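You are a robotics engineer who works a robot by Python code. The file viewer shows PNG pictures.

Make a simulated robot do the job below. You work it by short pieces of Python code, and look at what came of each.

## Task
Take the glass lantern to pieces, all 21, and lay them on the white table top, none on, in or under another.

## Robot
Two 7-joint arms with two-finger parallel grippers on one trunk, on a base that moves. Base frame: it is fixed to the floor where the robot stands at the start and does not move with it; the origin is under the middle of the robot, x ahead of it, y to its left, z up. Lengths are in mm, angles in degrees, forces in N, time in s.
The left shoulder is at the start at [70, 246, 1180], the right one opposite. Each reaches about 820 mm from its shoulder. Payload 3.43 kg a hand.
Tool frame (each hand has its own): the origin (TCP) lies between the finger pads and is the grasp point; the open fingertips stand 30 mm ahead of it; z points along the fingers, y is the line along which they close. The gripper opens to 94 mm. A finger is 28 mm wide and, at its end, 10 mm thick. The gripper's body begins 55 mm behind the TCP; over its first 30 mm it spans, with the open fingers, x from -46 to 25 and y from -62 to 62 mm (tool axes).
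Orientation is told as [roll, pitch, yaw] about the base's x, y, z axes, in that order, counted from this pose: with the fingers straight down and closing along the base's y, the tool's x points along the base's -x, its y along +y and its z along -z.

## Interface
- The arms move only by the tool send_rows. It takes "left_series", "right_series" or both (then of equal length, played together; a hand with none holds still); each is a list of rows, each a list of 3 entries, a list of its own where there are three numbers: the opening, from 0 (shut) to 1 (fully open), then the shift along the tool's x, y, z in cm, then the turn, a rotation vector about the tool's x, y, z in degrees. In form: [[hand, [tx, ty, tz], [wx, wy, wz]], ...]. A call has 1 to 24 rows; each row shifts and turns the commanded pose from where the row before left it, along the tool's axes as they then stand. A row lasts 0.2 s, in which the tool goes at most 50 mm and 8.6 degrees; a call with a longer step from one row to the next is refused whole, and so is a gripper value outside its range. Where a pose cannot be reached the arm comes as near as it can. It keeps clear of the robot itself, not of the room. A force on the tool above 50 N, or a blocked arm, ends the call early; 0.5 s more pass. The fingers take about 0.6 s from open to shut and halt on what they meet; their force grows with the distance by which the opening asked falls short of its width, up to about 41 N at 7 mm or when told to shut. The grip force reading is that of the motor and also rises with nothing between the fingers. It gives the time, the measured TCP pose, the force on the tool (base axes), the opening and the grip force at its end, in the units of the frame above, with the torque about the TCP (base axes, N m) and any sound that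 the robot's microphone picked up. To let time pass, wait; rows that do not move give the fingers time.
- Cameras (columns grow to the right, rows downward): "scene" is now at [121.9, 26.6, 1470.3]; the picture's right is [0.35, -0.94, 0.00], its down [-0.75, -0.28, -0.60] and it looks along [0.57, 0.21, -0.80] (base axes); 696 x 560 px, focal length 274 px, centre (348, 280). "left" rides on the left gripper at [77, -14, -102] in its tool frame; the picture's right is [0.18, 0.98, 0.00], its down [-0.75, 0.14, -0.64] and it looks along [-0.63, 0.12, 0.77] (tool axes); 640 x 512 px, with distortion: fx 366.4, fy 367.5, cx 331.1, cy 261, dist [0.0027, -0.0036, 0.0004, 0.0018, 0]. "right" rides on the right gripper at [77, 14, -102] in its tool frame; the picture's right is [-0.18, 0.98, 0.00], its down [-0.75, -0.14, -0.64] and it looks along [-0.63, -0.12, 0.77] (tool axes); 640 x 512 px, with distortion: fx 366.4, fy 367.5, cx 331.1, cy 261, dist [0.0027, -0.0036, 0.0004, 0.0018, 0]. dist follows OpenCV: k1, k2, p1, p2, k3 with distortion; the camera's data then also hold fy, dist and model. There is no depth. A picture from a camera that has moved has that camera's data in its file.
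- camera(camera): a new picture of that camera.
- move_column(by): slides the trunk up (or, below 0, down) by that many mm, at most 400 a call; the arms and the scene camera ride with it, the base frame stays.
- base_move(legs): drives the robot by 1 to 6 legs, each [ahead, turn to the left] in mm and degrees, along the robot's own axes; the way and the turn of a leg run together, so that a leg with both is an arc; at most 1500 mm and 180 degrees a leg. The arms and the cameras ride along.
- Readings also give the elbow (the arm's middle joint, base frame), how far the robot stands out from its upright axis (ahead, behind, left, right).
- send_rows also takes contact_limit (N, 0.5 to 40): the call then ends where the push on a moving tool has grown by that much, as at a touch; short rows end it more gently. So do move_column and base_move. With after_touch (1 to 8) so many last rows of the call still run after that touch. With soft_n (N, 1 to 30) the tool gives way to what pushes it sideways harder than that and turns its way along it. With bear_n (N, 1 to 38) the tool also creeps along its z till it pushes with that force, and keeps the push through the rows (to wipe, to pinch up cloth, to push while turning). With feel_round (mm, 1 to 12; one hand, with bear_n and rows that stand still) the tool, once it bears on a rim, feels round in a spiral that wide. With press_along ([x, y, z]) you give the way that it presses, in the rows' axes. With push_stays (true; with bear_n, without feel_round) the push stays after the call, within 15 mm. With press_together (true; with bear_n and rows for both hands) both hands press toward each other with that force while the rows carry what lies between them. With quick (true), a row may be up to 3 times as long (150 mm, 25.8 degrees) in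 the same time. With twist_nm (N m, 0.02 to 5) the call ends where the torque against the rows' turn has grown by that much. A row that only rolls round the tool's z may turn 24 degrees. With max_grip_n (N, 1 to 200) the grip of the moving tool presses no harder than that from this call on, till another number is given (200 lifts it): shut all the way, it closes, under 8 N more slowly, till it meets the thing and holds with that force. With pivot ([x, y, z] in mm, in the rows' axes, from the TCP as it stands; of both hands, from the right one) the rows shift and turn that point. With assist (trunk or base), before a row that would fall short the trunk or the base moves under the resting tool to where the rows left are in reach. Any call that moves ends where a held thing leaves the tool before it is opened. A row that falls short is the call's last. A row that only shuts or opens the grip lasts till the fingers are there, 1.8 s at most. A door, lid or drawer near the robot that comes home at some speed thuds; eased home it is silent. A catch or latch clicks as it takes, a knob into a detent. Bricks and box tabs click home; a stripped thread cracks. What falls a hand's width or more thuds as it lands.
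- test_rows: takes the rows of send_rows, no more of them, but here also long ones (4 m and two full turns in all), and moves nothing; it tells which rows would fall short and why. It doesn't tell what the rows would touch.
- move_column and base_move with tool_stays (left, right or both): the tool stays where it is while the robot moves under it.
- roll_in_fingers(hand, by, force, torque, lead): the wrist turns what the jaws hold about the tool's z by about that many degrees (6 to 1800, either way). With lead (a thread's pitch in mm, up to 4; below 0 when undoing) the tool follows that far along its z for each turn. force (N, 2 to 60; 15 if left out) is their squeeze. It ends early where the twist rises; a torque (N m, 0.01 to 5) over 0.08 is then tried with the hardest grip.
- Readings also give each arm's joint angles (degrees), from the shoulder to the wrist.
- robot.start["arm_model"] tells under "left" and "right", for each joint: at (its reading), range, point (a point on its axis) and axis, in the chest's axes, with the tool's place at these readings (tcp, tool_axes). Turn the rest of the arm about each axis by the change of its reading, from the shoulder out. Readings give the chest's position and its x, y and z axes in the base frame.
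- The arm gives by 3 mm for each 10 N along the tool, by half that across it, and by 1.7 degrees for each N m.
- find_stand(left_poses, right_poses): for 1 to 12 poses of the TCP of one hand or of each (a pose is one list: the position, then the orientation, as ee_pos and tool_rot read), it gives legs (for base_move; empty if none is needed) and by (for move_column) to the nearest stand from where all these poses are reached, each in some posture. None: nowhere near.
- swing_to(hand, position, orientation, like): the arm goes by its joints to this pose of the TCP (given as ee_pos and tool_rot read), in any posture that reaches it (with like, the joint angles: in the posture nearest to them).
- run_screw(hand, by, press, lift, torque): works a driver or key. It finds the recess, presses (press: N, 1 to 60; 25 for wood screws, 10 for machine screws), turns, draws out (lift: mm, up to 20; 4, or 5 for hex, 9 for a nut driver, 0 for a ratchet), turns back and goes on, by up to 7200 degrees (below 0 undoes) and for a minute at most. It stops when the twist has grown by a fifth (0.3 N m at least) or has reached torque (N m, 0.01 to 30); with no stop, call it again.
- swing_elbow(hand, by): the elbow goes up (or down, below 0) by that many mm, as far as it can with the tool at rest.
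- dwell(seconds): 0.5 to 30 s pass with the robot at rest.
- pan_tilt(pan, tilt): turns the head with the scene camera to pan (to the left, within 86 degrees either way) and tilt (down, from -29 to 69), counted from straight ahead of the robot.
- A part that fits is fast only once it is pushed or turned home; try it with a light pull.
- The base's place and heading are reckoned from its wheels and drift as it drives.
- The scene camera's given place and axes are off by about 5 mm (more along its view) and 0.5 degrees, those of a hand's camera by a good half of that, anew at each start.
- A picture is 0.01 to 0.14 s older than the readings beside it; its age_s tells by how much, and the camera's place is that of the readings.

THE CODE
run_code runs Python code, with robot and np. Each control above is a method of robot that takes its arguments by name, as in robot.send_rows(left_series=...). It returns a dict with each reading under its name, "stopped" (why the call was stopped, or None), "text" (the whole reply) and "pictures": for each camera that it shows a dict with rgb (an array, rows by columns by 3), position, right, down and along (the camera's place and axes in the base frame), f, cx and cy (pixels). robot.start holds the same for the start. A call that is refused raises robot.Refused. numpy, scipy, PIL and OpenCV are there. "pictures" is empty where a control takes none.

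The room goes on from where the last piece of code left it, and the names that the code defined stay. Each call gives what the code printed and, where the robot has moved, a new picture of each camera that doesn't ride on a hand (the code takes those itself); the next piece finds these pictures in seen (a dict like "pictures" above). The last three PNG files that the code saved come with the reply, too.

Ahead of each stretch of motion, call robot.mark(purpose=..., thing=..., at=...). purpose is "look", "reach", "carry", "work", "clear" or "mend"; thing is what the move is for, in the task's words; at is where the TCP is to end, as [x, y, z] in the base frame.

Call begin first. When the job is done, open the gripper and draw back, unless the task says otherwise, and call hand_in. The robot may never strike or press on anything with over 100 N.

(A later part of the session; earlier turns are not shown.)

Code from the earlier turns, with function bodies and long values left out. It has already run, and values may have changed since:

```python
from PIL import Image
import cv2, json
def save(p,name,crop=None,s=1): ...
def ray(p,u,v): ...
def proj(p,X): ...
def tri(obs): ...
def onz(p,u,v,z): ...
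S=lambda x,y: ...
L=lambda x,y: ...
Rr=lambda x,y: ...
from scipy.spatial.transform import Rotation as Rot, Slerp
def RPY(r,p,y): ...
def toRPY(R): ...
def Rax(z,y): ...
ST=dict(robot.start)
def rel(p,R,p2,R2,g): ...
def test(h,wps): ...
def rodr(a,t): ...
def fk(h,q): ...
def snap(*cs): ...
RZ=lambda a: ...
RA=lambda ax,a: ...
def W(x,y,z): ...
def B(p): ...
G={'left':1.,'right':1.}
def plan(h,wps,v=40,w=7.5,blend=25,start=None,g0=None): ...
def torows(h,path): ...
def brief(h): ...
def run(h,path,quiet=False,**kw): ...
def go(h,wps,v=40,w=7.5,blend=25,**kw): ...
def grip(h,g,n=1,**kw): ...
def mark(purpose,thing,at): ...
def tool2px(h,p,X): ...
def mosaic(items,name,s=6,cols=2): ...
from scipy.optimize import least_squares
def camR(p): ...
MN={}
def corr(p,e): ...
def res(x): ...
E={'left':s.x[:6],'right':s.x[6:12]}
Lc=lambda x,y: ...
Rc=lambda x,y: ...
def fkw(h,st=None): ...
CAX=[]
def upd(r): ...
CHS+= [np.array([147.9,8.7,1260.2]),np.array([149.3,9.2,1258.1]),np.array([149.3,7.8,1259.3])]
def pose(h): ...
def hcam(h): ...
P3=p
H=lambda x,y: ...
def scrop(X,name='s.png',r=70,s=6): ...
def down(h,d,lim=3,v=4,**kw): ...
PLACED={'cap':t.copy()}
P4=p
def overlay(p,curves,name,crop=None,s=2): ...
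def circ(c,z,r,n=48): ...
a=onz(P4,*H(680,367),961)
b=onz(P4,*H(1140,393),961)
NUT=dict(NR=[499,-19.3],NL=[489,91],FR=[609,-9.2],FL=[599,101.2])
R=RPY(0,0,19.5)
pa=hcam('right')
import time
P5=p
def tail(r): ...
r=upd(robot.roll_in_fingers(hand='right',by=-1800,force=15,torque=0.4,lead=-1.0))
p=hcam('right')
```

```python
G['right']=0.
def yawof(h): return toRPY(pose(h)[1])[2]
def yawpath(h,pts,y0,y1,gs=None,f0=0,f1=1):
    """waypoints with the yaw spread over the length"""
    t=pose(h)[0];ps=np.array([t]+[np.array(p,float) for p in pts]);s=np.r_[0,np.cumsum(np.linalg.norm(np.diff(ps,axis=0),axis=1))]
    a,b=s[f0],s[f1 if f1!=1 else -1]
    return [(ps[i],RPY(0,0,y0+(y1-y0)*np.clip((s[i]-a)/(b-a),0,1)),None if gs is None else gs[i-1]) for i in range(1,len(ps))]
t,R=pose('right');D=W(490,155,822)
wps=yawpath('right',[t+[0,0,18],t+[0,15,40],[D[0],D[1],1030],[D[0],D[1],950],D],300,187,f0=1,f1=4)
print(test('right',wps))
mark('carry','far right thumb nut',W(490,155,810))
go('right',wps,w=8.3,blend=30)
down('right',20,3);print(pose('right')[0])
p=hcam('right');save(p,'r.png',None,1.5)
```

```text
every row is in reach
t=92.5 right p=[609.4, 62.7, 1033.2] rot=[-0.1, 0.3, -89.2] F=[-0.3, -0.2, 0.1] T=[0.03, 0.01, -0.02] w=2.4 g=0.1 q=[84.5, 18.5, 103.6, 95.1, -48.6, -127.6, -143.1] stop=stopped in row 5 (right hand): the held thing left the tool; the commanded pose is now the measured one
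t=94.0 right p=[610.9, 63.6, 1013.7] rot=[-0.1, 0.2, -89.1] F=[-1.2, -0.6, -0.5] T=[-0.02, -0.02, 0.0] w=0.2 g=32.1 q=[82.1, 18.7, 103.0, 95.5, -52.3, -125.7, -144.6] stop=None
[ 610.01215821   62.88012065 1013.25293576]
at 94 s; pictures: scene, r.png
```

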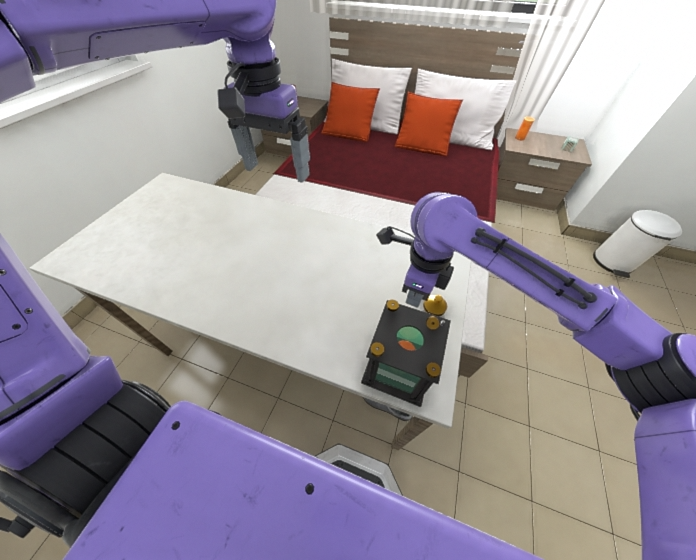

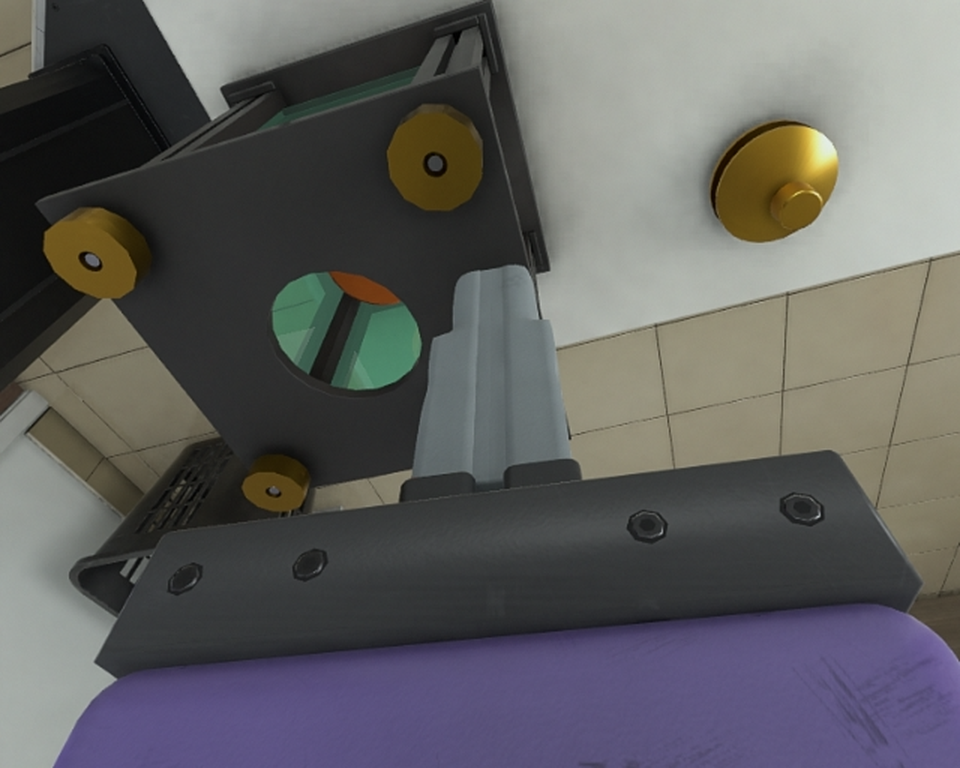

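```python
P6=p
q,c=scrop([590,10,950],r=40,s=10);print(c)
m=corr(MN['right'],E['right'])
for z in (22,24,26,28): print(onz(m,333.7,220.3,z),np.linalg.norm(onz(m,200+402/3,60+398/3,z)-onz(m,200+402/3,60+558/3,z)))
H15=lambda x,y:(x/1.5-.17,y/1.5-.17)
print('FL',tri([(P4,*H(1140,393)),(P5,*H(117,403)),(P6,*H15(434.5,164))]))
print('NL',tri([(P3,*H(944,104)),(P6,*H15(91,260))]))
print('NR',tri([(P3,*H(413,59)),(P6,*H15(273,491))]))
print('roof FL',tri([(P5,*H(40,287)),(P6,*H15(477,70))]))
print('roof FR',tri([(P5,*H(757,333)),(P4,*H(610,393))]))
print('roof NL',tri([(P3,*H(1024,6)),(P6,*H15(36,205))]))
print('base FL',tri([(P5,*H(312,103)),(P6,*H15(489,2))]))
print('base FR',tri([(P5,*H(721,138)),(P6,*H15(545,271))]))
```

```text
(np.int64(395), np.int64(286), 10)
[-0.7  0.1 22. ] 25.81317493064346
[-2.  -0.2 24. ] 26.206869328479506
[-3.3 -0.4 26. ] 26.618226838014586
[-4.7 -0.6 28. ] 27.029613389761977
FL (array([597.9,  99.8, 963.4]), [0.3, 0.3, 0.3])
NL (array([489. ,  90.3, 964. ]), [0.1, 0.1])
NR (array([498.8, -18.1, 964.7]), [0.2, 0.2])
roof FL (array([612.8, 117.4, 949.6]), [0.0, 0.0])
roof FR (array([625.7, -24.3, 949.1]), [0.3, 0.3])
roof NL (array([471. , 104.7, 949.4]), [0.2, 0.2])
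base FL (array([614.5, 120.3, 793.4]), [0.6, 0.6])
base FR (array([625.6, -26.7, 790.5]), [1.2, 1.2])
at 94 s; pictures: s.png
```

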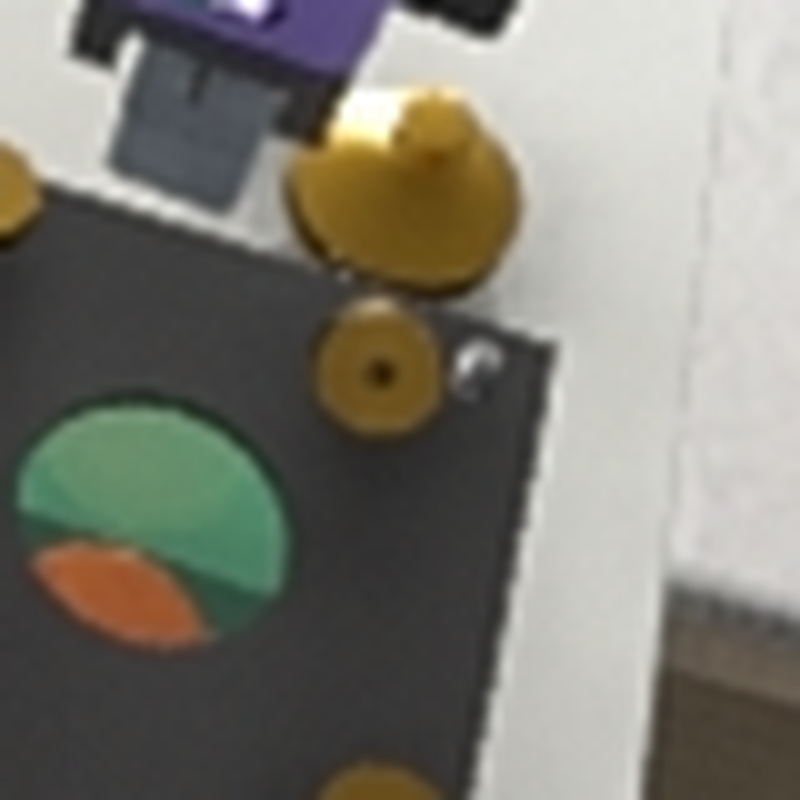

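```python
mark('mend','far right thumb nut',[603,11,982])
go('right',[([603,12,1010],RPY(0,0,-89),.52)],v=20)
p=hcam('right');P7=p;save(p,'r.png',(200,60,480,300),4)
```

```text
t=95.2 right p=[602.1, 11.6, 1008.0] rot=[-0.3, 0.2, -89.1] F=[0.2, -0.1, -0.4] T=[-0.02, 0.01, 0.0] w=49.0 g=0.0 q=[80.0, 28.4, 104.4, 104.7, -51.2, -126.5, -144.8] stop=None
at 95 s; pictures: scene, r.png
```

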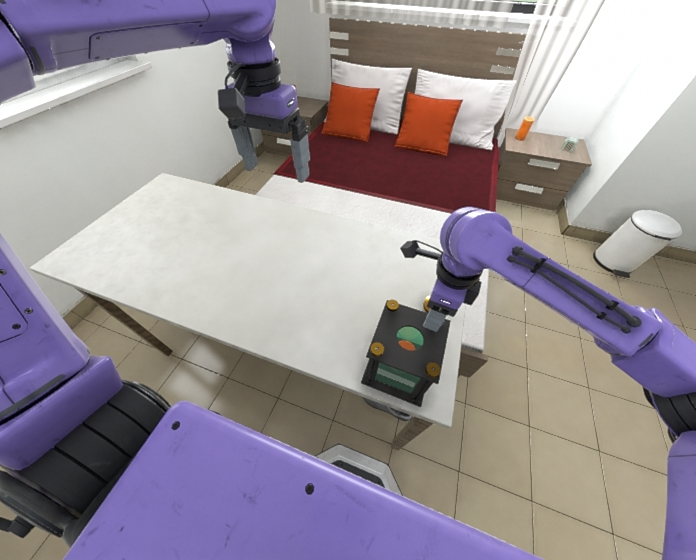

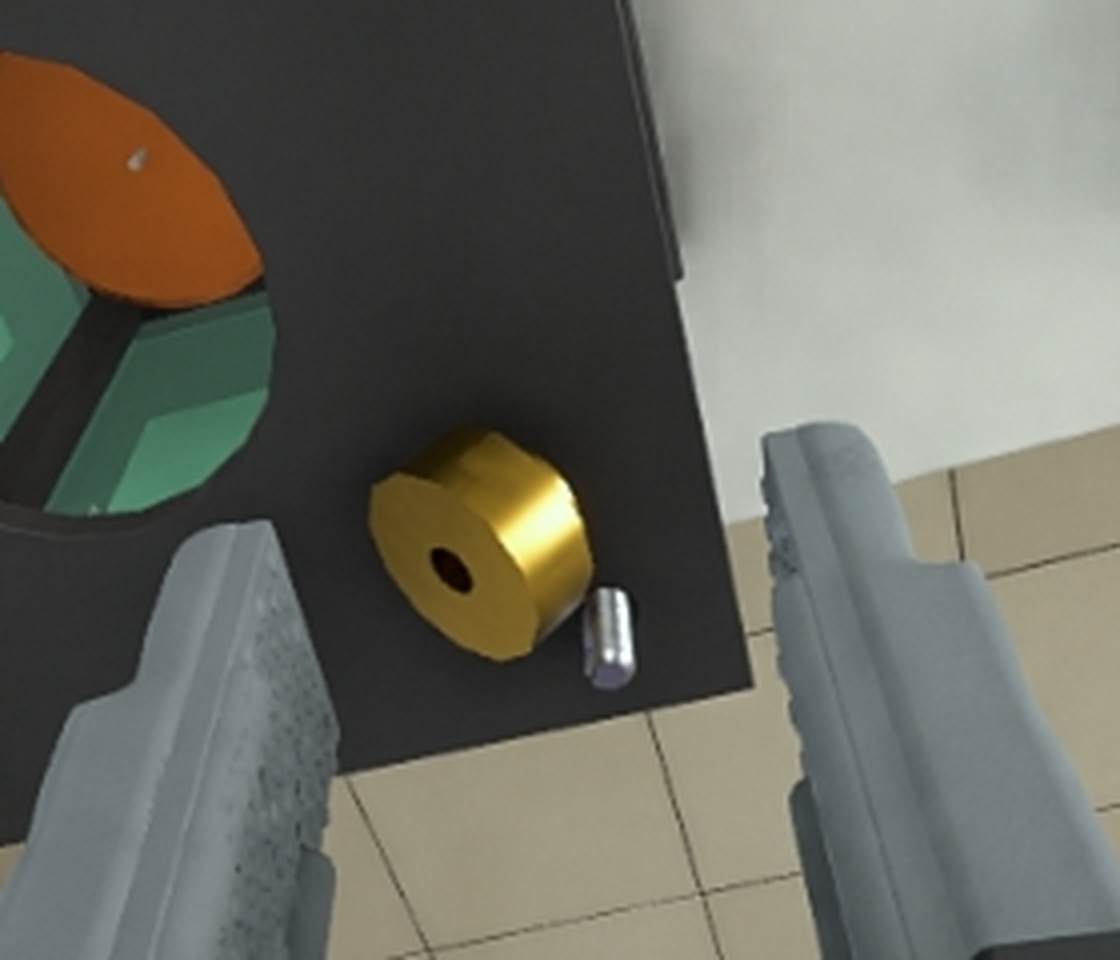

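```python
C4=lambda x,y:(200+x/4-.375,60+y/4-.375)
rim=[(371,487),(405,472),(452,487),(497,530),(528,585),(538,630),(530,652),(495,659),(445,637),(400,590),(370,530)]
def circle_res(p,pts,c,ax,r):
    o=[]
    for uv in pts:
        O,d=ray(p,*uv);X=O+d*((c-O)@ax)/(d@ax);o.append(np.linalg.norm(X-c)-r)
    return o
def f(x):
    ax=np.array([x[3],x[4],1]);ax/=np.linalg.norm(ax)
    return circle_res(P7,[C4(*a) for a in rim],x[:3],ax,12.9)+list(proj(P7,x[:3])[0]-C4(452,570))+circle_res(P7,[C4(*a) for a in [(455,429),(497,433),(540,467),(575,505),(593,555),(590,590)]],x[:3]-ax*x[5],ax,12.9)
s=least_squares(f,[598,8,962,-.5,-.2,10]);print(s.x.round(2),np.round(s.fun,1))
NX=s.x
print('stud base',onz(P7,*C4(606,606),949.5),[onz(P7,*C4(609,675),z) for z in (960,963,966)])
```

```text
[ 5.9191e+02  8.9100e+00  9.6496e+02 -8.7000e-01 -1.3000e-01  9.8900e+00] [ 0.3 -0.1  0.3 -0.  -0.4 -0.   0.1 -0.3  0.  -0.   0.2 -0.2  0.  -0.4
  0.  -0.4  0.4  0.2  0. ]
stud base [608.   -8.5 949.5] [array([607.5, -11.9, 960. ]), array([607.7,  -9.9, 963. ]), array([607.9,  -7.8, 966. ])]
at 95 s; pictures: none, as the robot has not moved
```

```python
R=RPY(0,0,173.5)
mark('mend','far right thumb nut',[590.7,9.9,982])
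go('right',[([596,11,1006],RPY(0,0,222),.45),([590.7,9.9,1004],R,.41)],w=8.3)
p=hcam('right');t,_=pose('right');print(t)
ax=np.array([NX[3],NX[4],1]);ax/=np.linalg.norm(ax)
def pads(t,R,w): return np.array([t+R@[x,sy*(w/2+d),30] for x in np.linspace(-14,14,15) for sy in(-1,1) for d in (0,10)])
overlay(p,[pads(np.array([590.7,9.9,981.5]),R,38),[NX[:3]],circ([608,-8.8],949.5,3,12)],'r.png',(200,60,480,300),4)
```

```text
t=98.2 right p=[590.4, 10.8, 1005.3] rot=[0.3, 0.0, 173.7] F=[0.2, -0.6, 0.4] T=[0.02, 0.01, 0.01] w=40.2 g=0.1 q=[96.6, 30.6, 86.2, 107.6, -50.8, -106.7, -56.4] stop=None
[ 590.12828064   10.43281407 1004.15688709]
at 98 s; pictures: scene, r.png
```

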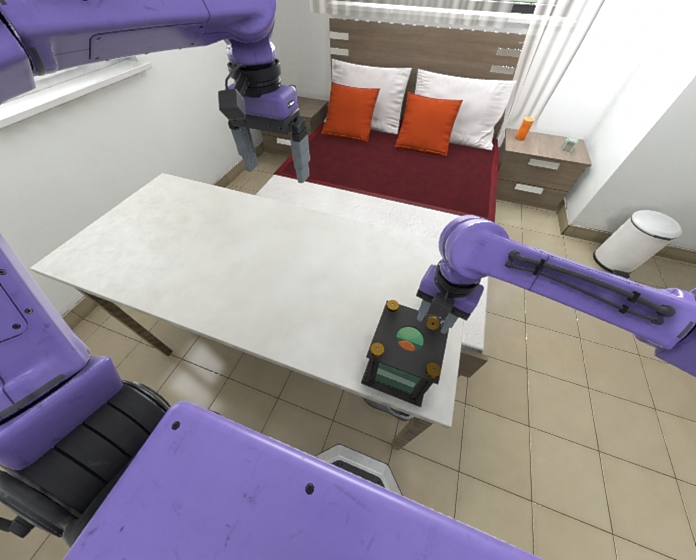

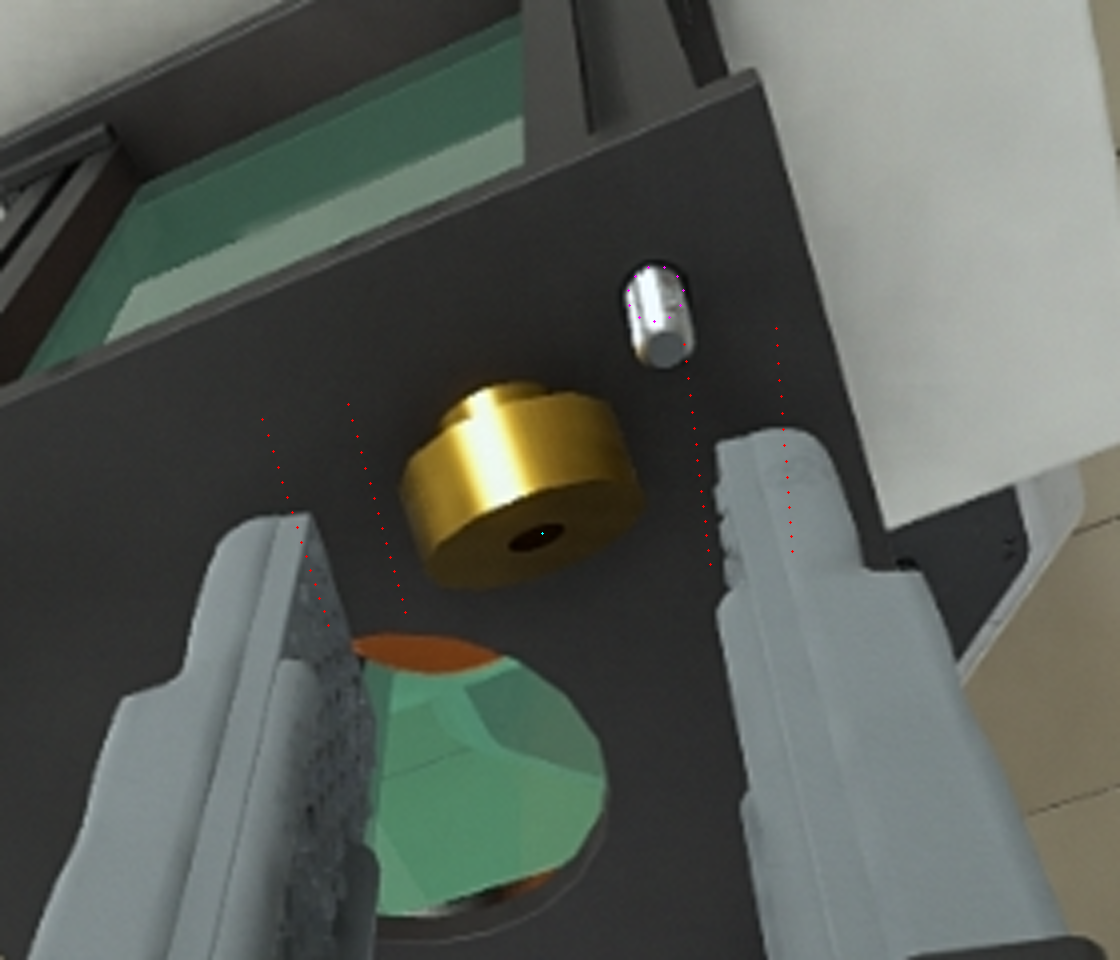

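```python
P8=p
print('stud top',tri([(P7,*C4(609,675)),(P8,*C4(664,348))]))
go('right',[([590.3,9.9,982],R)],v=5,contact_limit=3);print(pose('right')[0])
r=grip('right',0,max_grip_n=15)
p=hcam('right');save(p,'a.png',(200,60,480,300),3)
if ST['right_width']>20:
    go('right',[(pose('right')[0]+[0,0,28],)],v=14)
p=hcam('right');save(p,'r.png',(200,60,480,300),3)
```

```text
stud top (array([607.9,  -8.8, 964.3]), [0.2, 0.2])
t=99.9 right p=[590.9, 9.0, 985.1] rot=[0.1, 0.0, 173.3] F=[-0.3, 0.6, -0.4] T=[0.01, -0.02, 0.03] w=40.2 g=0.1 q=[93.8, 30.9, 85.9, 107.9, -54.2, -105.5, -56.4] stop=None
[590.27991674   8.72511698 984.24174128]
t=101.5 right p=[591.2, 9.1, 984.8] rot=[0.0, 0.1, 173.3] F=[0.1, -0.1, 0.9] T=[0.0, 0.01, -0.01] w=26.0 g=12.0 q=[93.8, 30.9, 85.9, 108.0, -54.4, -105.3, -56.5] stop=None
t=102.5 right p=[590.3, 7.5, 1010.9] rot=[0.0, 0.1, 173.3] F=[0.1, -0.2, 0.3] T=[-0.03, -0.01, 0.0] w=26.0 g=12.3 q=[97.6, 31.1, 86.3, 107.8, -49.9, -107.0, -56.1] stop=None
at 103 s; pictures: scene, a.png, r.png
```

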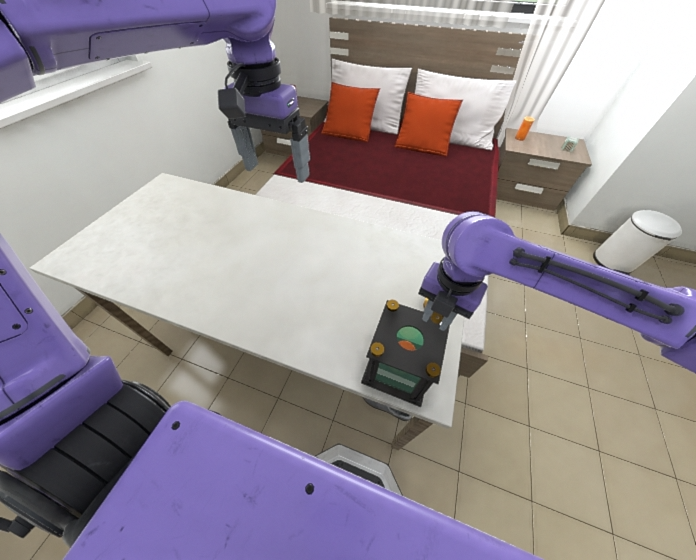

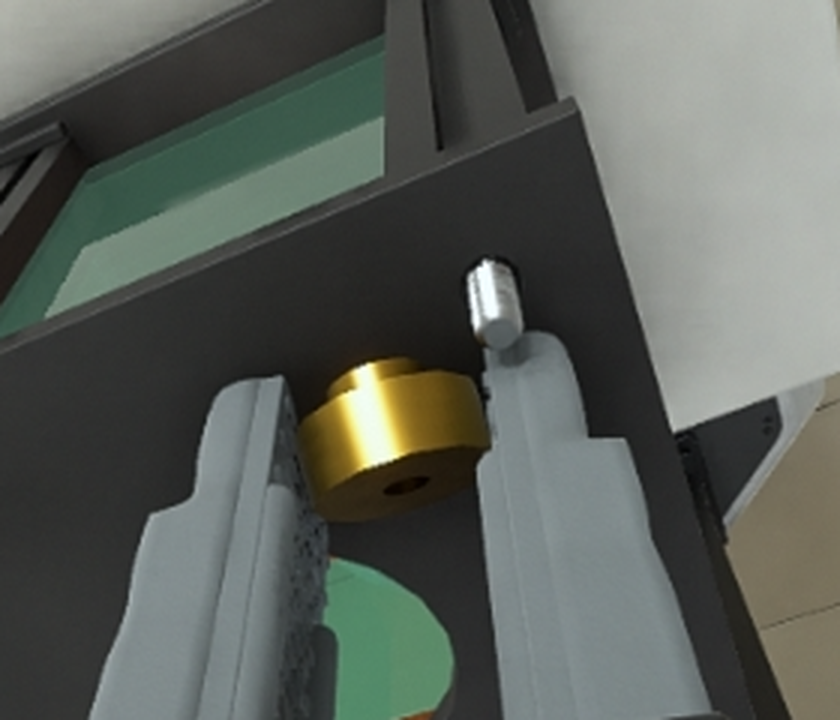

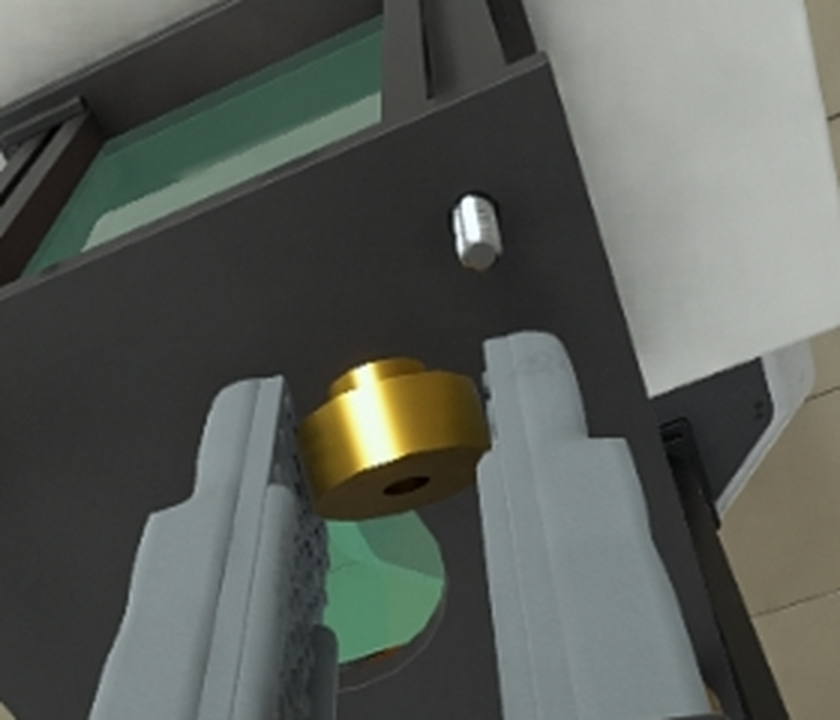

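```python
CMD={};CN={}
def cmd(h): return CMD[h] if CMD.get(h) is not None else pose(h)
def torows(h,path):
    p,R=cmd(h);rows=[]
    for q,Q,g in path: rows.append(rel(p,R,q,Q,min(1,max(0,g))));p,R=q,Q
    return rows
class Halt(Exception): pass
def run(h,path,quiet=False,expect=False,**kw):
    rows=torows(h,path)
    k=int(np.ceil(len(rows)/24));n=int(np.ceil(len(rows)/k))
    for i in range(0,len(rows),n):
        r=upd(robot.send_rows(**{h+'_series':rows[i:i+n]},**kw));G[h]=rows[i:i+n][-1][0]
        if r['stopped']: break
    t,R=pose(h)
    if r['stopped'] or np.linalg.norm(t-path[-1][0])>5: CMD[h]=None;CN[h]=1
    else:
        CN[h]=min(CN.get(h,1)+1,5);a=1/CN[h]
        CMD[h]=((1-a)*np.array(path[-1][0])+a*t,Rot.from_matrix([path[-1][1],R]).mean([1-a,a]).as_matrix())
    if not quiet or r['stopped']: print(brief(h),tail(r) if not r['stopped'] else '')
    if r['stopped'] and not (expect and 'as much as was asked' in r['stopped']): raise Halt(r['stopped'])
    if not r['stopped'] and np.linalg.norm(t-path[-1][0])>8: raise Halt('fell short')
    return r
def tail(r):
    L=r['text'].split('\n');i=[k for k,l in enumerate(L) if l.startswith('head pan')][0];return ' ; '.join(L[i+1:])
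def go(h,wps,v=40,w=7.5,blend=25,**kw): return run(h,plan(h,wps,v,w,blend,start=cmd(h)),**kw)
def down(h,d,lim=3,v=4,**kw):
    t,R=cmd(h);n=int(np.ceil(d/v))
    return run(h,[(t-[0,0,d*(i+1)/n],R,G[h]) for i in range(n)],contact_limit=lim,expect=True,**kw)
t,R=pose('right');D=W(490,155,822)
wps=yawpath('right',[t+[0,25,22],[D[0],D[1],1030],[D[0],D[1],950],D],173.5,173.5)
print(test('right',wps))
mark('carry','far right thumb nut',W(490,155,810))
go('right',wps,blend=30)
down('right',20,3);print(pose('right')[0])
p=hcam('right');save(p,'r.png',None,1.5)
```

```text
every row is in reach
t=105.4 right p=[613.1, 220.9, 823.9] rot=[0.1, 0.1, 173.3] F=[0.2, -0.4, -0.2] T=[-0.04, 0.01, -0.01] w=25.5 g=12.2 q=[75.1, -19.2, 77.9, 43.9, -68.6, -89.6, -74.9] stop=None 
t=106.7 right p=[614.7, 222.2, 813.2] rot=[0.0, 0.1, 173.3] F=[0.7, 0.5, 0.5] T=[0.0, -0.01, 0.0] w=23.7 g=12.4 q=[74.2, -20.3, 77.0, 41.5, -68.8, -88.2, -76.6] stop=stopped in row 4 (right hand): the force on the tool changed by as much as was asked; the commanded pose now lies on the row's line, as far along as the tool got 
[614.36479342 221.82409425 813.65382055]
at 107 s; pictures: scene, r.png
```

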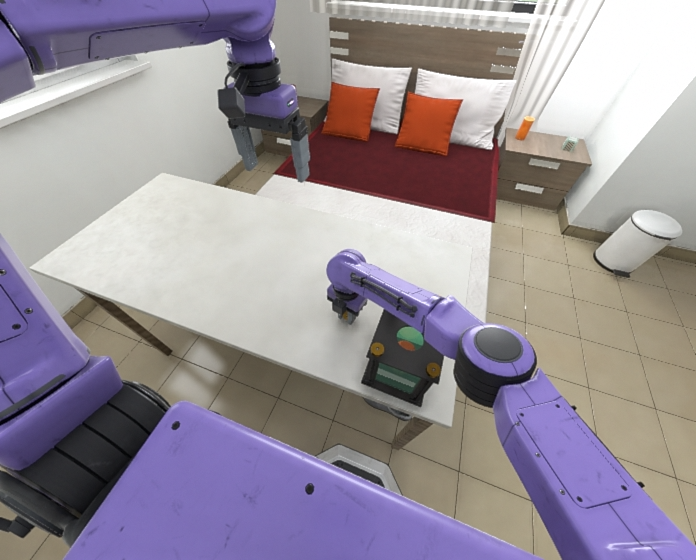

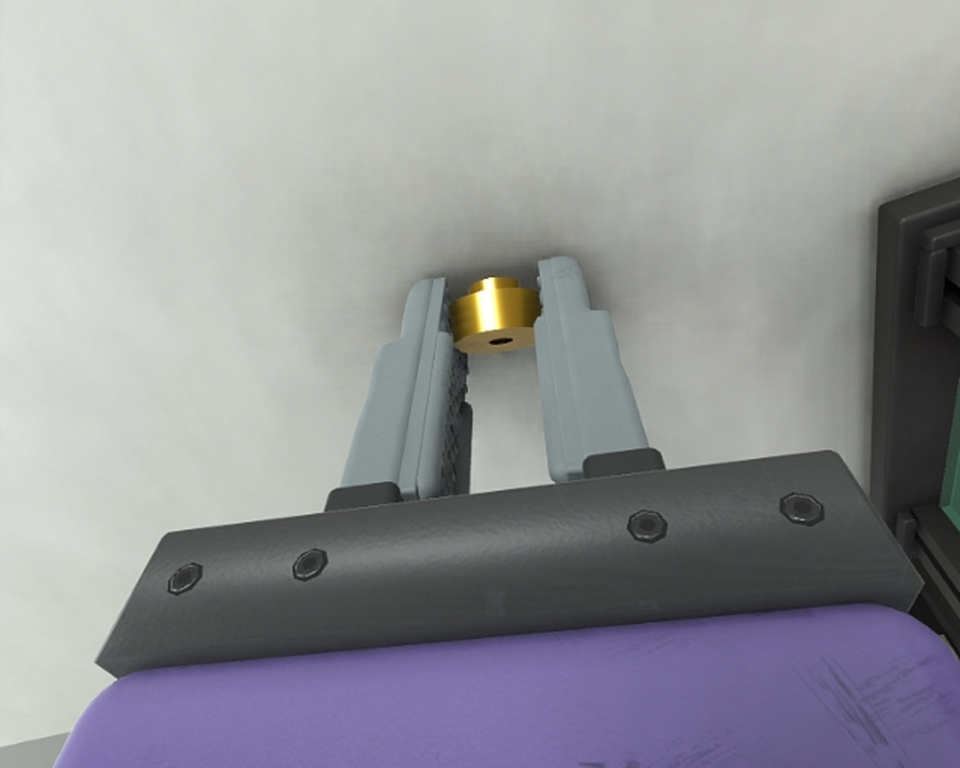

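```python
print(ST['right_elbow'])
TZ=778.5
t,R=cmd('right');PLACED['nut1']=t.copy()
mark('clear','far right thumb nut',t+[0,0,150])
grip('right',.42)
NUT.update(FR=[607.9,-8.8],FL=[598,100.2],NL=[488.8,90.3],NR=[498.8,-18.5])
mark('reach','far left thumb nut',NUT['FL']+[982])
wps=[(t+[0,0,40],R),(t+[0,0,150],RPY(0,0,160)),(t+[0,-25,205],RPY(0,0,135)),(NUT['FL']+[1025],RPY(0,0,90)),(NUT['FL']+[1005],RPY(0,0,90))]
print(test('right',wps))
go('right',wps,w=8.3,blend=30)
p=hcam('right');save(p,'r.png',(200,60,480,300),4)
scrop([600,140,850],r=70,s=6)
```

```text
[480.5, -71.5, 1095.8]
t=107.3 right p=[614.0, 222.8, 813.3] rot=[0.0, 0.1, 173.3] F=[0.4, -0.3, 0.1] T=[0.0, 0.02, -0.02] w=39.5 g=0.1 q=[74.2, -20.4, 76.9, 41.4, -68.7, -88.2, -76.6] stop=None
every row is in reach
t=110.7 right p=[601.4, 98.2, 1003.6] rot=[0.1, 0.1, 90.3] F=[0.0, -0.6, 0.4] T=[-0.03, 0.01, -0.02] w=39.5 g=0.1 q=[109.0, 10.8, 72.5, 90.7, -43.7, -91.5, 18.2] stop=None
at 111 s; pictures: scene, r.png, s.png
```

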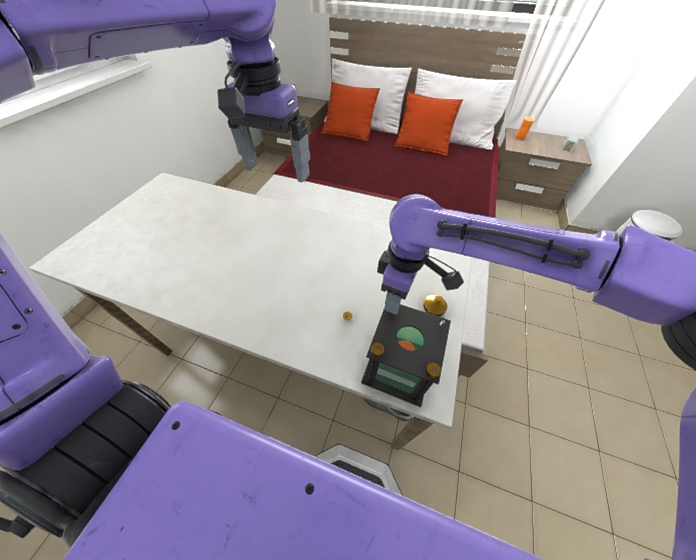

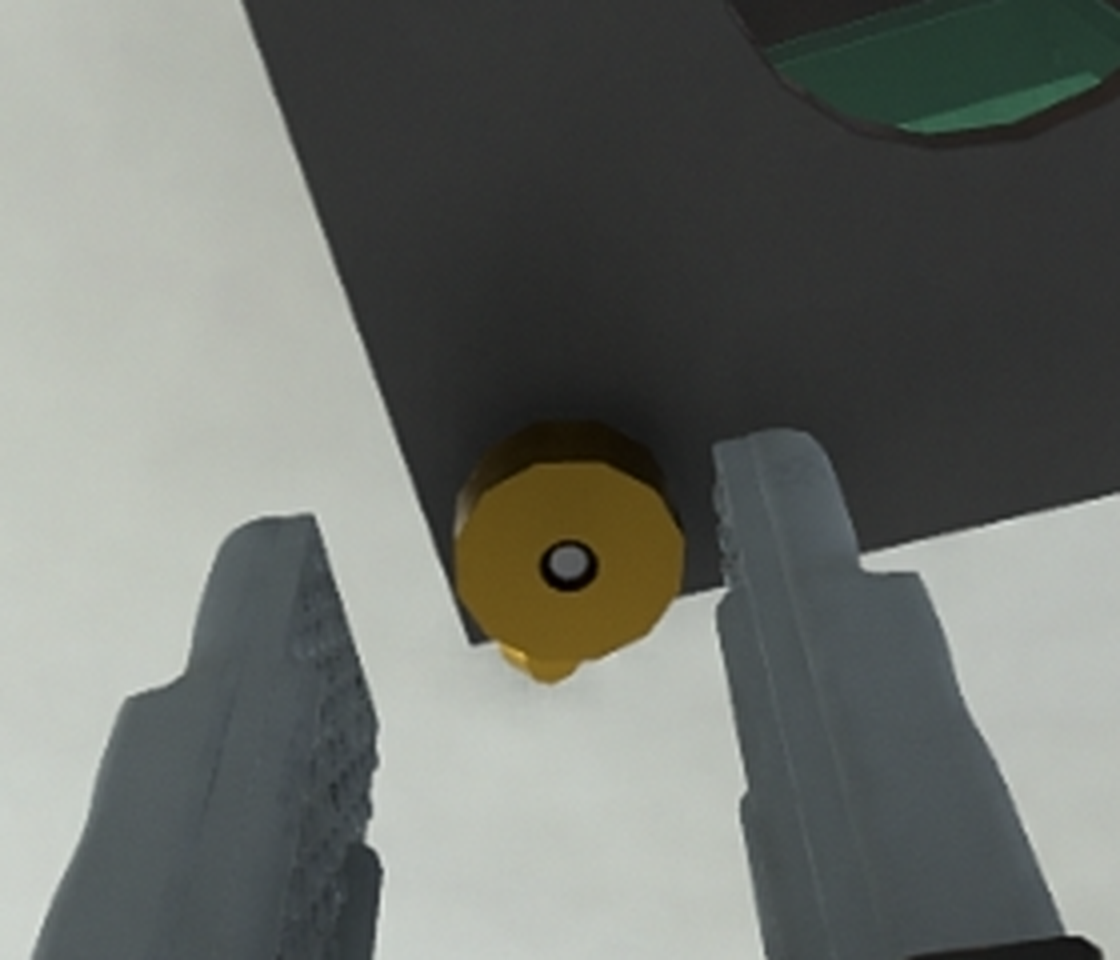

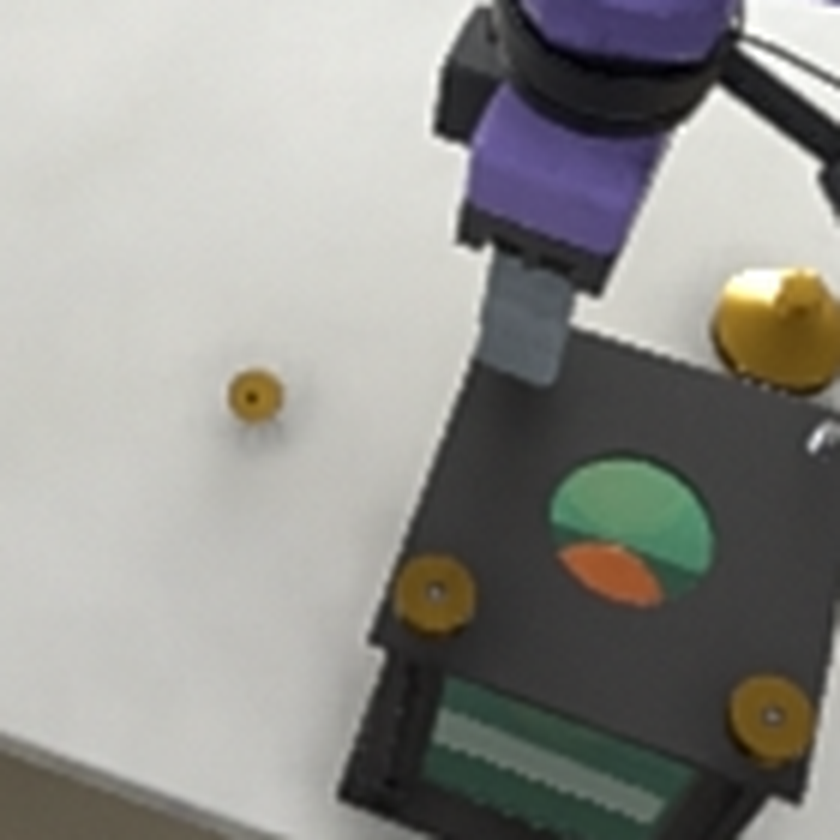

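```python
X=onz(p,*C4(569,562),964.3);print(X,pose('right')[0],cmd('right')[0])
def undo(name,X,yaw,by=-1800):
    R=RPY(0,0,yaw)
    t,_=pose('right');c,Rc_=cmd('right');CMD['right']=(.6*t+.4*c,Rc_)
    go('right',[([X[0],X[1],997],R),([X[0],X[1],982],R)],v=6,contact_limit=4);print(pose('right')[0])
    mark('work',name,[X[0],X[1],992])
    r=upd(robot.roll_in_fingers(hand='right',by=by,force=15,torque=0.4,lead=-1.0));print(brief('right'),tail(r));CMD['right']=None;CN['right']=1
    p=hcam('right');save(p,'r.png',(200,60,480,300),3);return p
p=undo('far left thumb nut',X,90)
scrop([550,40,900])
```

```text
[597.7 100.7 964.3] [ 601.34542793   98.4792392  1003.62228983] [ 599.67271397   99.3396196  1004.31114491]
t=112.2 right p=[597.0, 101.1, 981.8] rot=[0.2, 0.0, 89.9] F=[-0.2, -0.6, 0.1] T=[-0.01, 0.01, -0.01] w=39.5 g=0.0 q=[107.7, 10.2, 70.9, 91.5, -46.1, -88.6, 18.7] stop=None 
[596.54485593 100.27114591 982.63698425]
t=175.3 right p=[598.7, 100.5, 989.5] rot=[-0.3, -0.2, -60.1] F=[-0.2, -0.3, -1.7] T=[-0.01, -0.02, 0.01] w=25.1 g=12.3 q=[80.0, 11.8, 101.4, 91.0, -56.4, -124.0, -172.5] stop=it has come off its thread and is still held fingers rolled: -1470.0 ; strokes: 9 ; stopped: it has come off its thread and is still held
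at 175 s; pictures: scene, r.png, s.png
```

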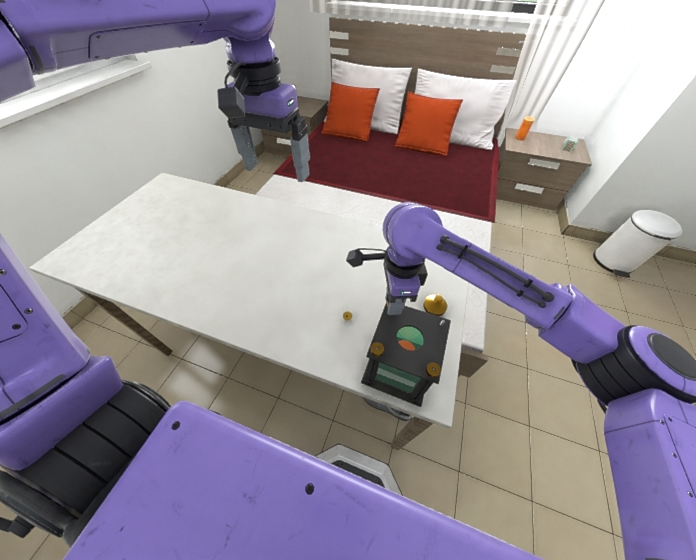

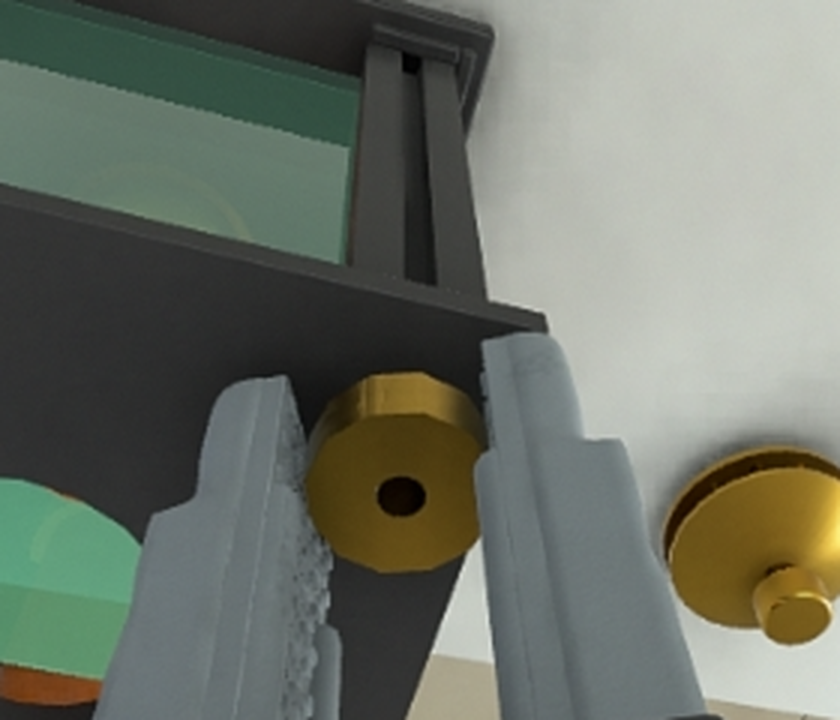

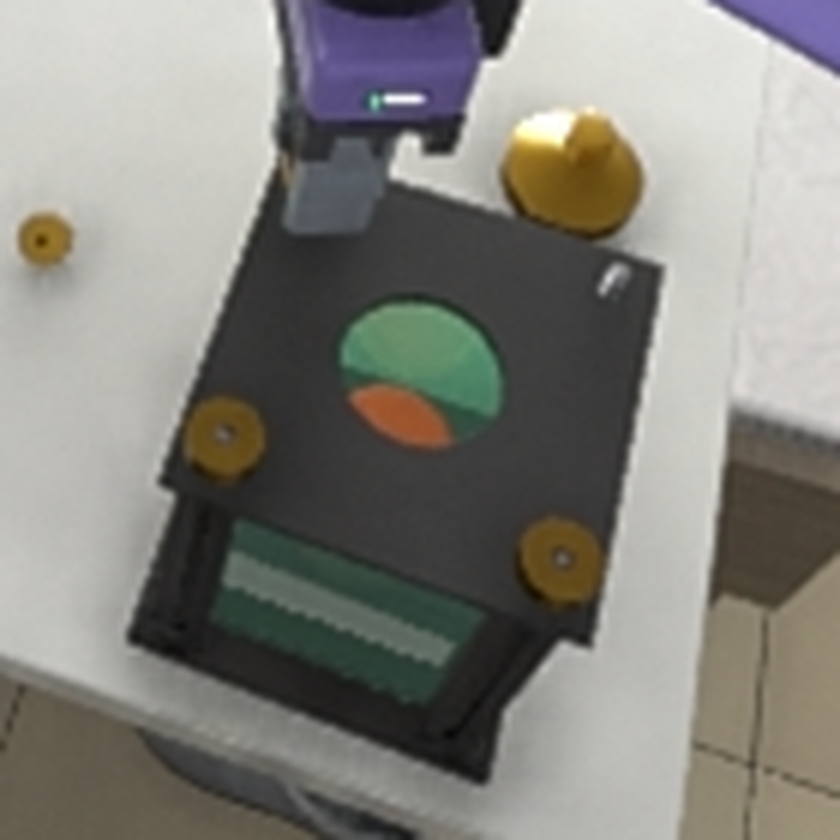

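```python
def up(h,d,lim=5,v=4,**kw):
    t,R=cmd(h);n=int(np.ceil(d/v))
    return run(h,[(t+[0,0,d*(i+1)/n],R,G[h]) for i in range(n)],contact_limit=lim,**kw)
G['right']=0.
up('right',20,5,max_grip_n=15)
p=hcam('right');save(p,'r.png',(200,60,480,300),3)
```

```text
t=176.8 right p=[598.5, 101.0, 1010.6] rot=[-0.3, -0.2, -60.1] F=[-0.7, 0.1, 0.5] T=[-0.03, 0.0, -0.02] w=25.1 g=12.2 q=[83.2, 11.7, 101.4, 90.5, -52.7, -125.0, -171.6] stop=None
at 177 s; pictures: scene, r.png
```

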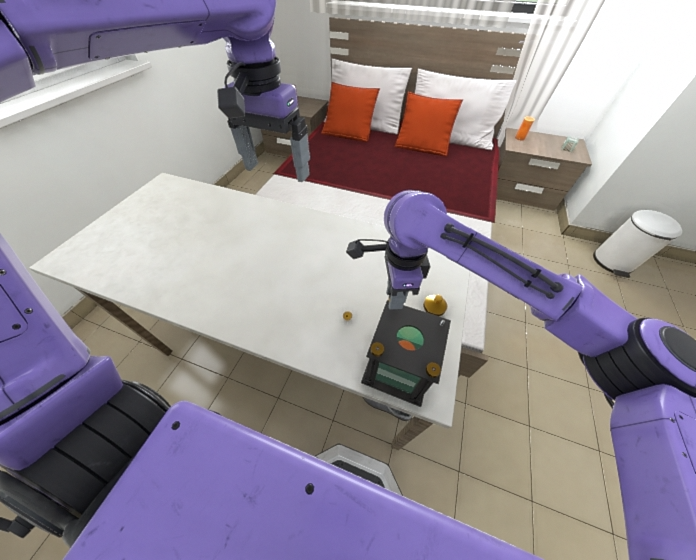

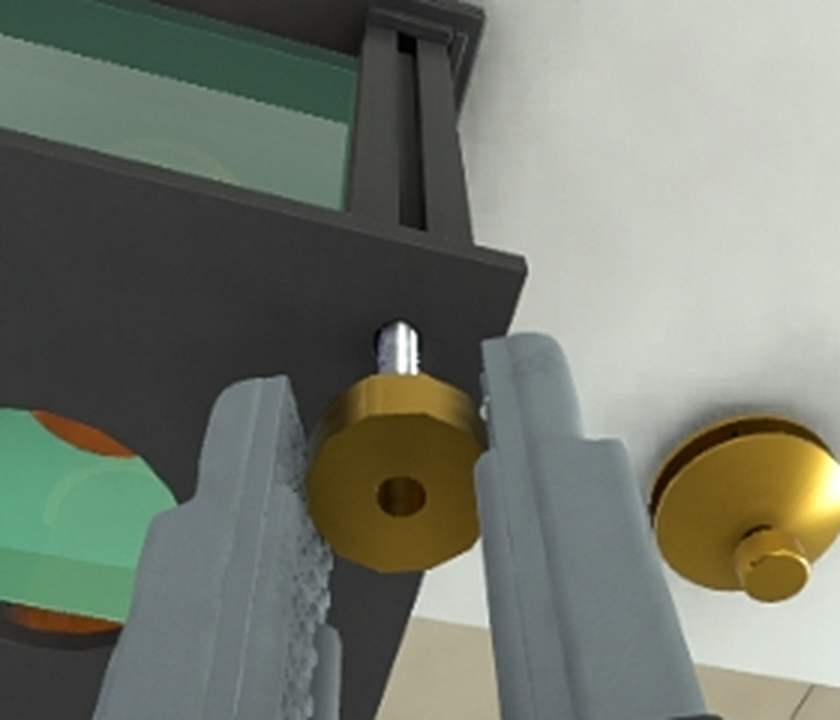

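```python
def armpts(h):
    p,R,pts,_=fk(h,ST[h+'_joint angles']);C=np.mean(CAX,0).T;c=np.mean(CHS,0)-[0,0,ST['trunk travel left (down, up)'][1]]
    return c+pts@C.T
def swivel(h):
    a=armpts(h);s,e,w=a[1],a[3],a[5];u=(w-s)/np.linalg.norm(w-s);d=e-s-u*((e-s)@u);upv=np.array([0,0,1])-u*u[2];upv/=np.linalg.norm(upv)
    return round(float(np.degrees(np.arcsin(d@upv/np.linalg.norm(d)))),1),e.round()
print(swivel('right'))
def place_nut(name,x,y0):
    t,R=cmd('right');D=W(x,155,820)
    wps=[(t+[0,12,10],RPY(0,0,y0-10)),((t+D)*[.5,.5,0]+[0,0,1025],RPY(0,0,(y0+200)/2)),([D[0],D[1],1015],RPY(0,0,200)),([D[0],D[1],900],RPY(0,0,186.7))]
    s=test('right',wps+[(D,RPY(0,0,186.7))]);print(s);assert 'every' in s
    mark('carry',name,W(x,155,811))
    go('right',wps,w=8.3,blend=30)
    sw,e=swivel('right');print(sw,e)
    if sw<-8: raise Halt('elbow low')
    go('right',[(D,)]);down('right',16,3);print(pose('right')[0],swivel('right'))
    PLACED[name]=pose('right')[0]
place_nut('far left thumb nut',440,300)
p=hcam('right');save(p,'r.png',None,1.5)
```

```text
(-11.6, array([ 537., -224., 1147.]))
every row is in reach
t=180.5 right p=[565.5, 214.6, 899.5] rot=[-0.1, 0.2, -173.0] F=[-0.4, 0.3, -0.5] T=[0.0, 0.03, 0.0] w=25.1 g=12.6 q=[89.8, -11.7, 75.2, 68.4, -58.0, -90.8, -73.9] stop=None 
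11.8 [ 513. -109. 1167.]
t=181.6 right p=[566.5, 215.1, 820.4] rot=[0.1, 0.1, -173.5] F=[0.1, -0.3, -0.2] T=[-0.03, -0.03, 0.02] w=25.1 g=12.0 q=[80.7, -14.8, 70.3, 60.7, -65.5, -83.6, -78.8] stop=None 
t=183.0 right p=[568.4, 215.2, 810.5] rot=[0.0, 0.2, -173.4] F=[-0.5, 0.9, -1.0] T=[0.01, -0.05, -0.03] w=25.1 g=11.9 q=[79.9, -15.3, 69.3, 59.4, -66.0, -82.3, -79.9] stop=stopped in row 4 (right hand): the force on the tool changed by as much as was asked; the commanded pose now lies on the row's line, as far along as the tool got 
[567.54449143 214.5591976  810.800142  ] (10.2, array([ 499.,  -94., 1117.]))
at 183 s; pictures: scene, r.png
```

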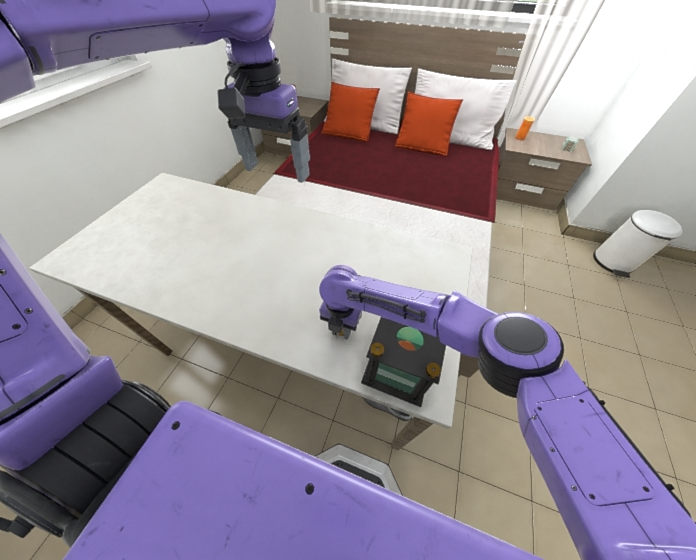

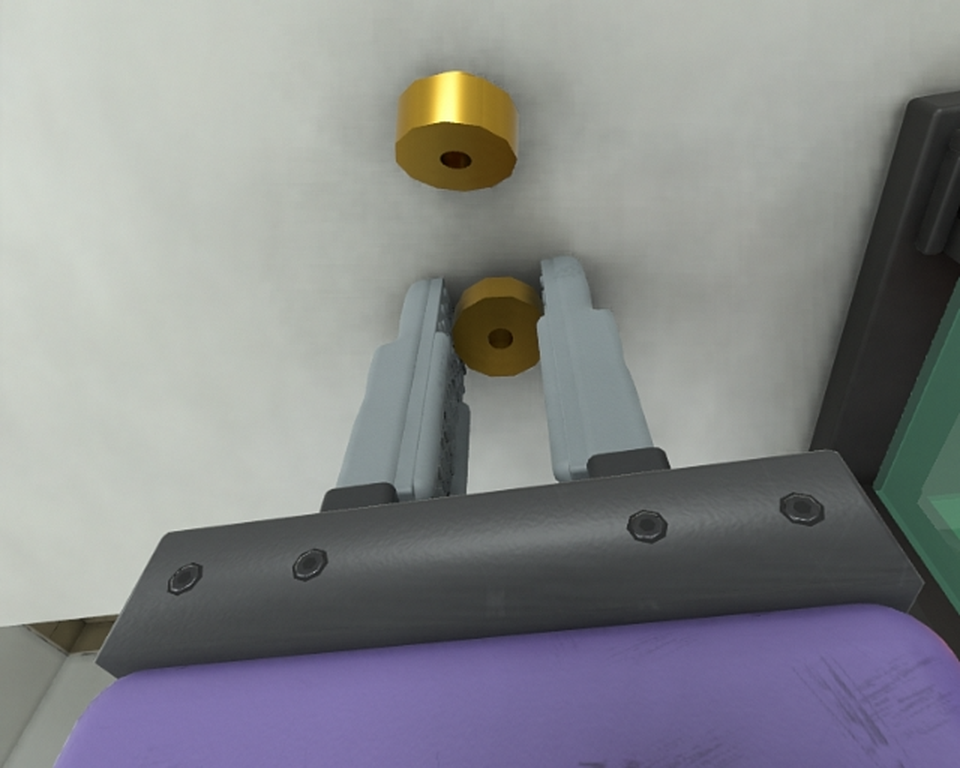

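```python
def stud_px(p,X):
    u,v=proj(p,X)[0];im=np.asarray(p['rgb']).astype(float);r=14
    u0,v0=int(u)-r,int(v)-r;c=im[v0:v0+2*r+1,u0:u0+2*r+1]
    m=((c[...,2]>0.6*c[...,0])&(c[...,2]>45)).astype(np.uint8)
    n,lab,stt,cen=cv2.connectedComponentsWithStats(m)
    k=min([i for i in range(1,n) if stt[i,4]>15],key=lambda i:np.linalg.norm(cen[i]-[r,r]))
    return cen[k]+[u0,v0],stt[k,4]
def next_nut(prev,name,key):
    t,R=cmd('right')
    mark('clear',prev,t+[0,0,150])
    grip('right',.42)
    mark('reach',name,NUT[key]+[982])
    wps=[(t+[0,0,40],R),(t+[0,0,150],RPY(0,0,170)),(t+[0,-25,212],RPY(0,0,150)),(NUT[key]+[1028],RPY(0,0,110)),(NUT[key]+[1005],RPY(0,0,110))]
    s=test('right',wps);print(s);assert 'every' in s
    go('right',wps,w=8.3,blend=30)
    p=hcam('right');save(p,'a.png',(200,60,480,300),3)
    uv,a=stud_px(p,NUT[key]+[964.3]);X=onz(p,*uv,964.3);print(uv,a,X,NUT[key])
    assert np.linalg.norm(X[:2]-NUT[key])<3
    NUT[key]=list(X[:2]);return X
X=next_nut('far left thumb nut','near left thumb nut','NL')
p=undo('near left thumb nut',X,110)
scrop([560,120,850],r=70,s=6)
```

```text
t=183.8 right p=[567.1, 213.7, 811.3] rot=[0.0, 0.2, -173.4] F=[0.0, 0.3, 0.0] T=[0.01, -0.02, 0.03] w=39.1 g=0.1 q=[80.0, -15.1, 69.2, 59.8, -66.0, -82.2, -79.7] stop=None
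every row is in reach
t=186.8 right p=[491.9, 91.6, 1005.4] rot=[0.2, -0.2, 110.2] F=[0.3, 0.2, -1.0] T=[0.0, 0.0, 0.02] w=39.1 g=0.0 q=[122.3, 9.8, 67.8, 111.6, -41.6, -77.4, 7.8] stop=None 
[338.53225806 193.56451613] 62 [488.4  90.  964.3] [488.8, 90.3]
t=188.5 right p=[488.0, 88.8, 984.0] rot=[0.2, -0.2, 110.3] F=[0.2, -0.3, 0.4] T=[0.0, -0.01, 0.02] w=39.1 g=0.1 q=[120.8, 8.9, 65.7, 112.4, -45.2, -74.1, 8.1] stop=None 
[488.16445829  89.36806839 982.97637266]
t=249.3 right p=[489.5, 91.0, 991.0] rot=[-0.5, 0.2, -40.3] F=[-0.3, 0.3, -1.2] T=[-0.01, 0.03, -0.01] w=23.7 g=12.3 q=[77.0, 14.0, 100.8, 111.7, -53.3, -127.3, -172.1] stop=it has come off its thread and is still held fingers rolled: -1470.0 ; strokes: 9 ; stopped: it has come off its thread and is still held
at 249 s; pictures: scene, a.png, r.png, s.png
```

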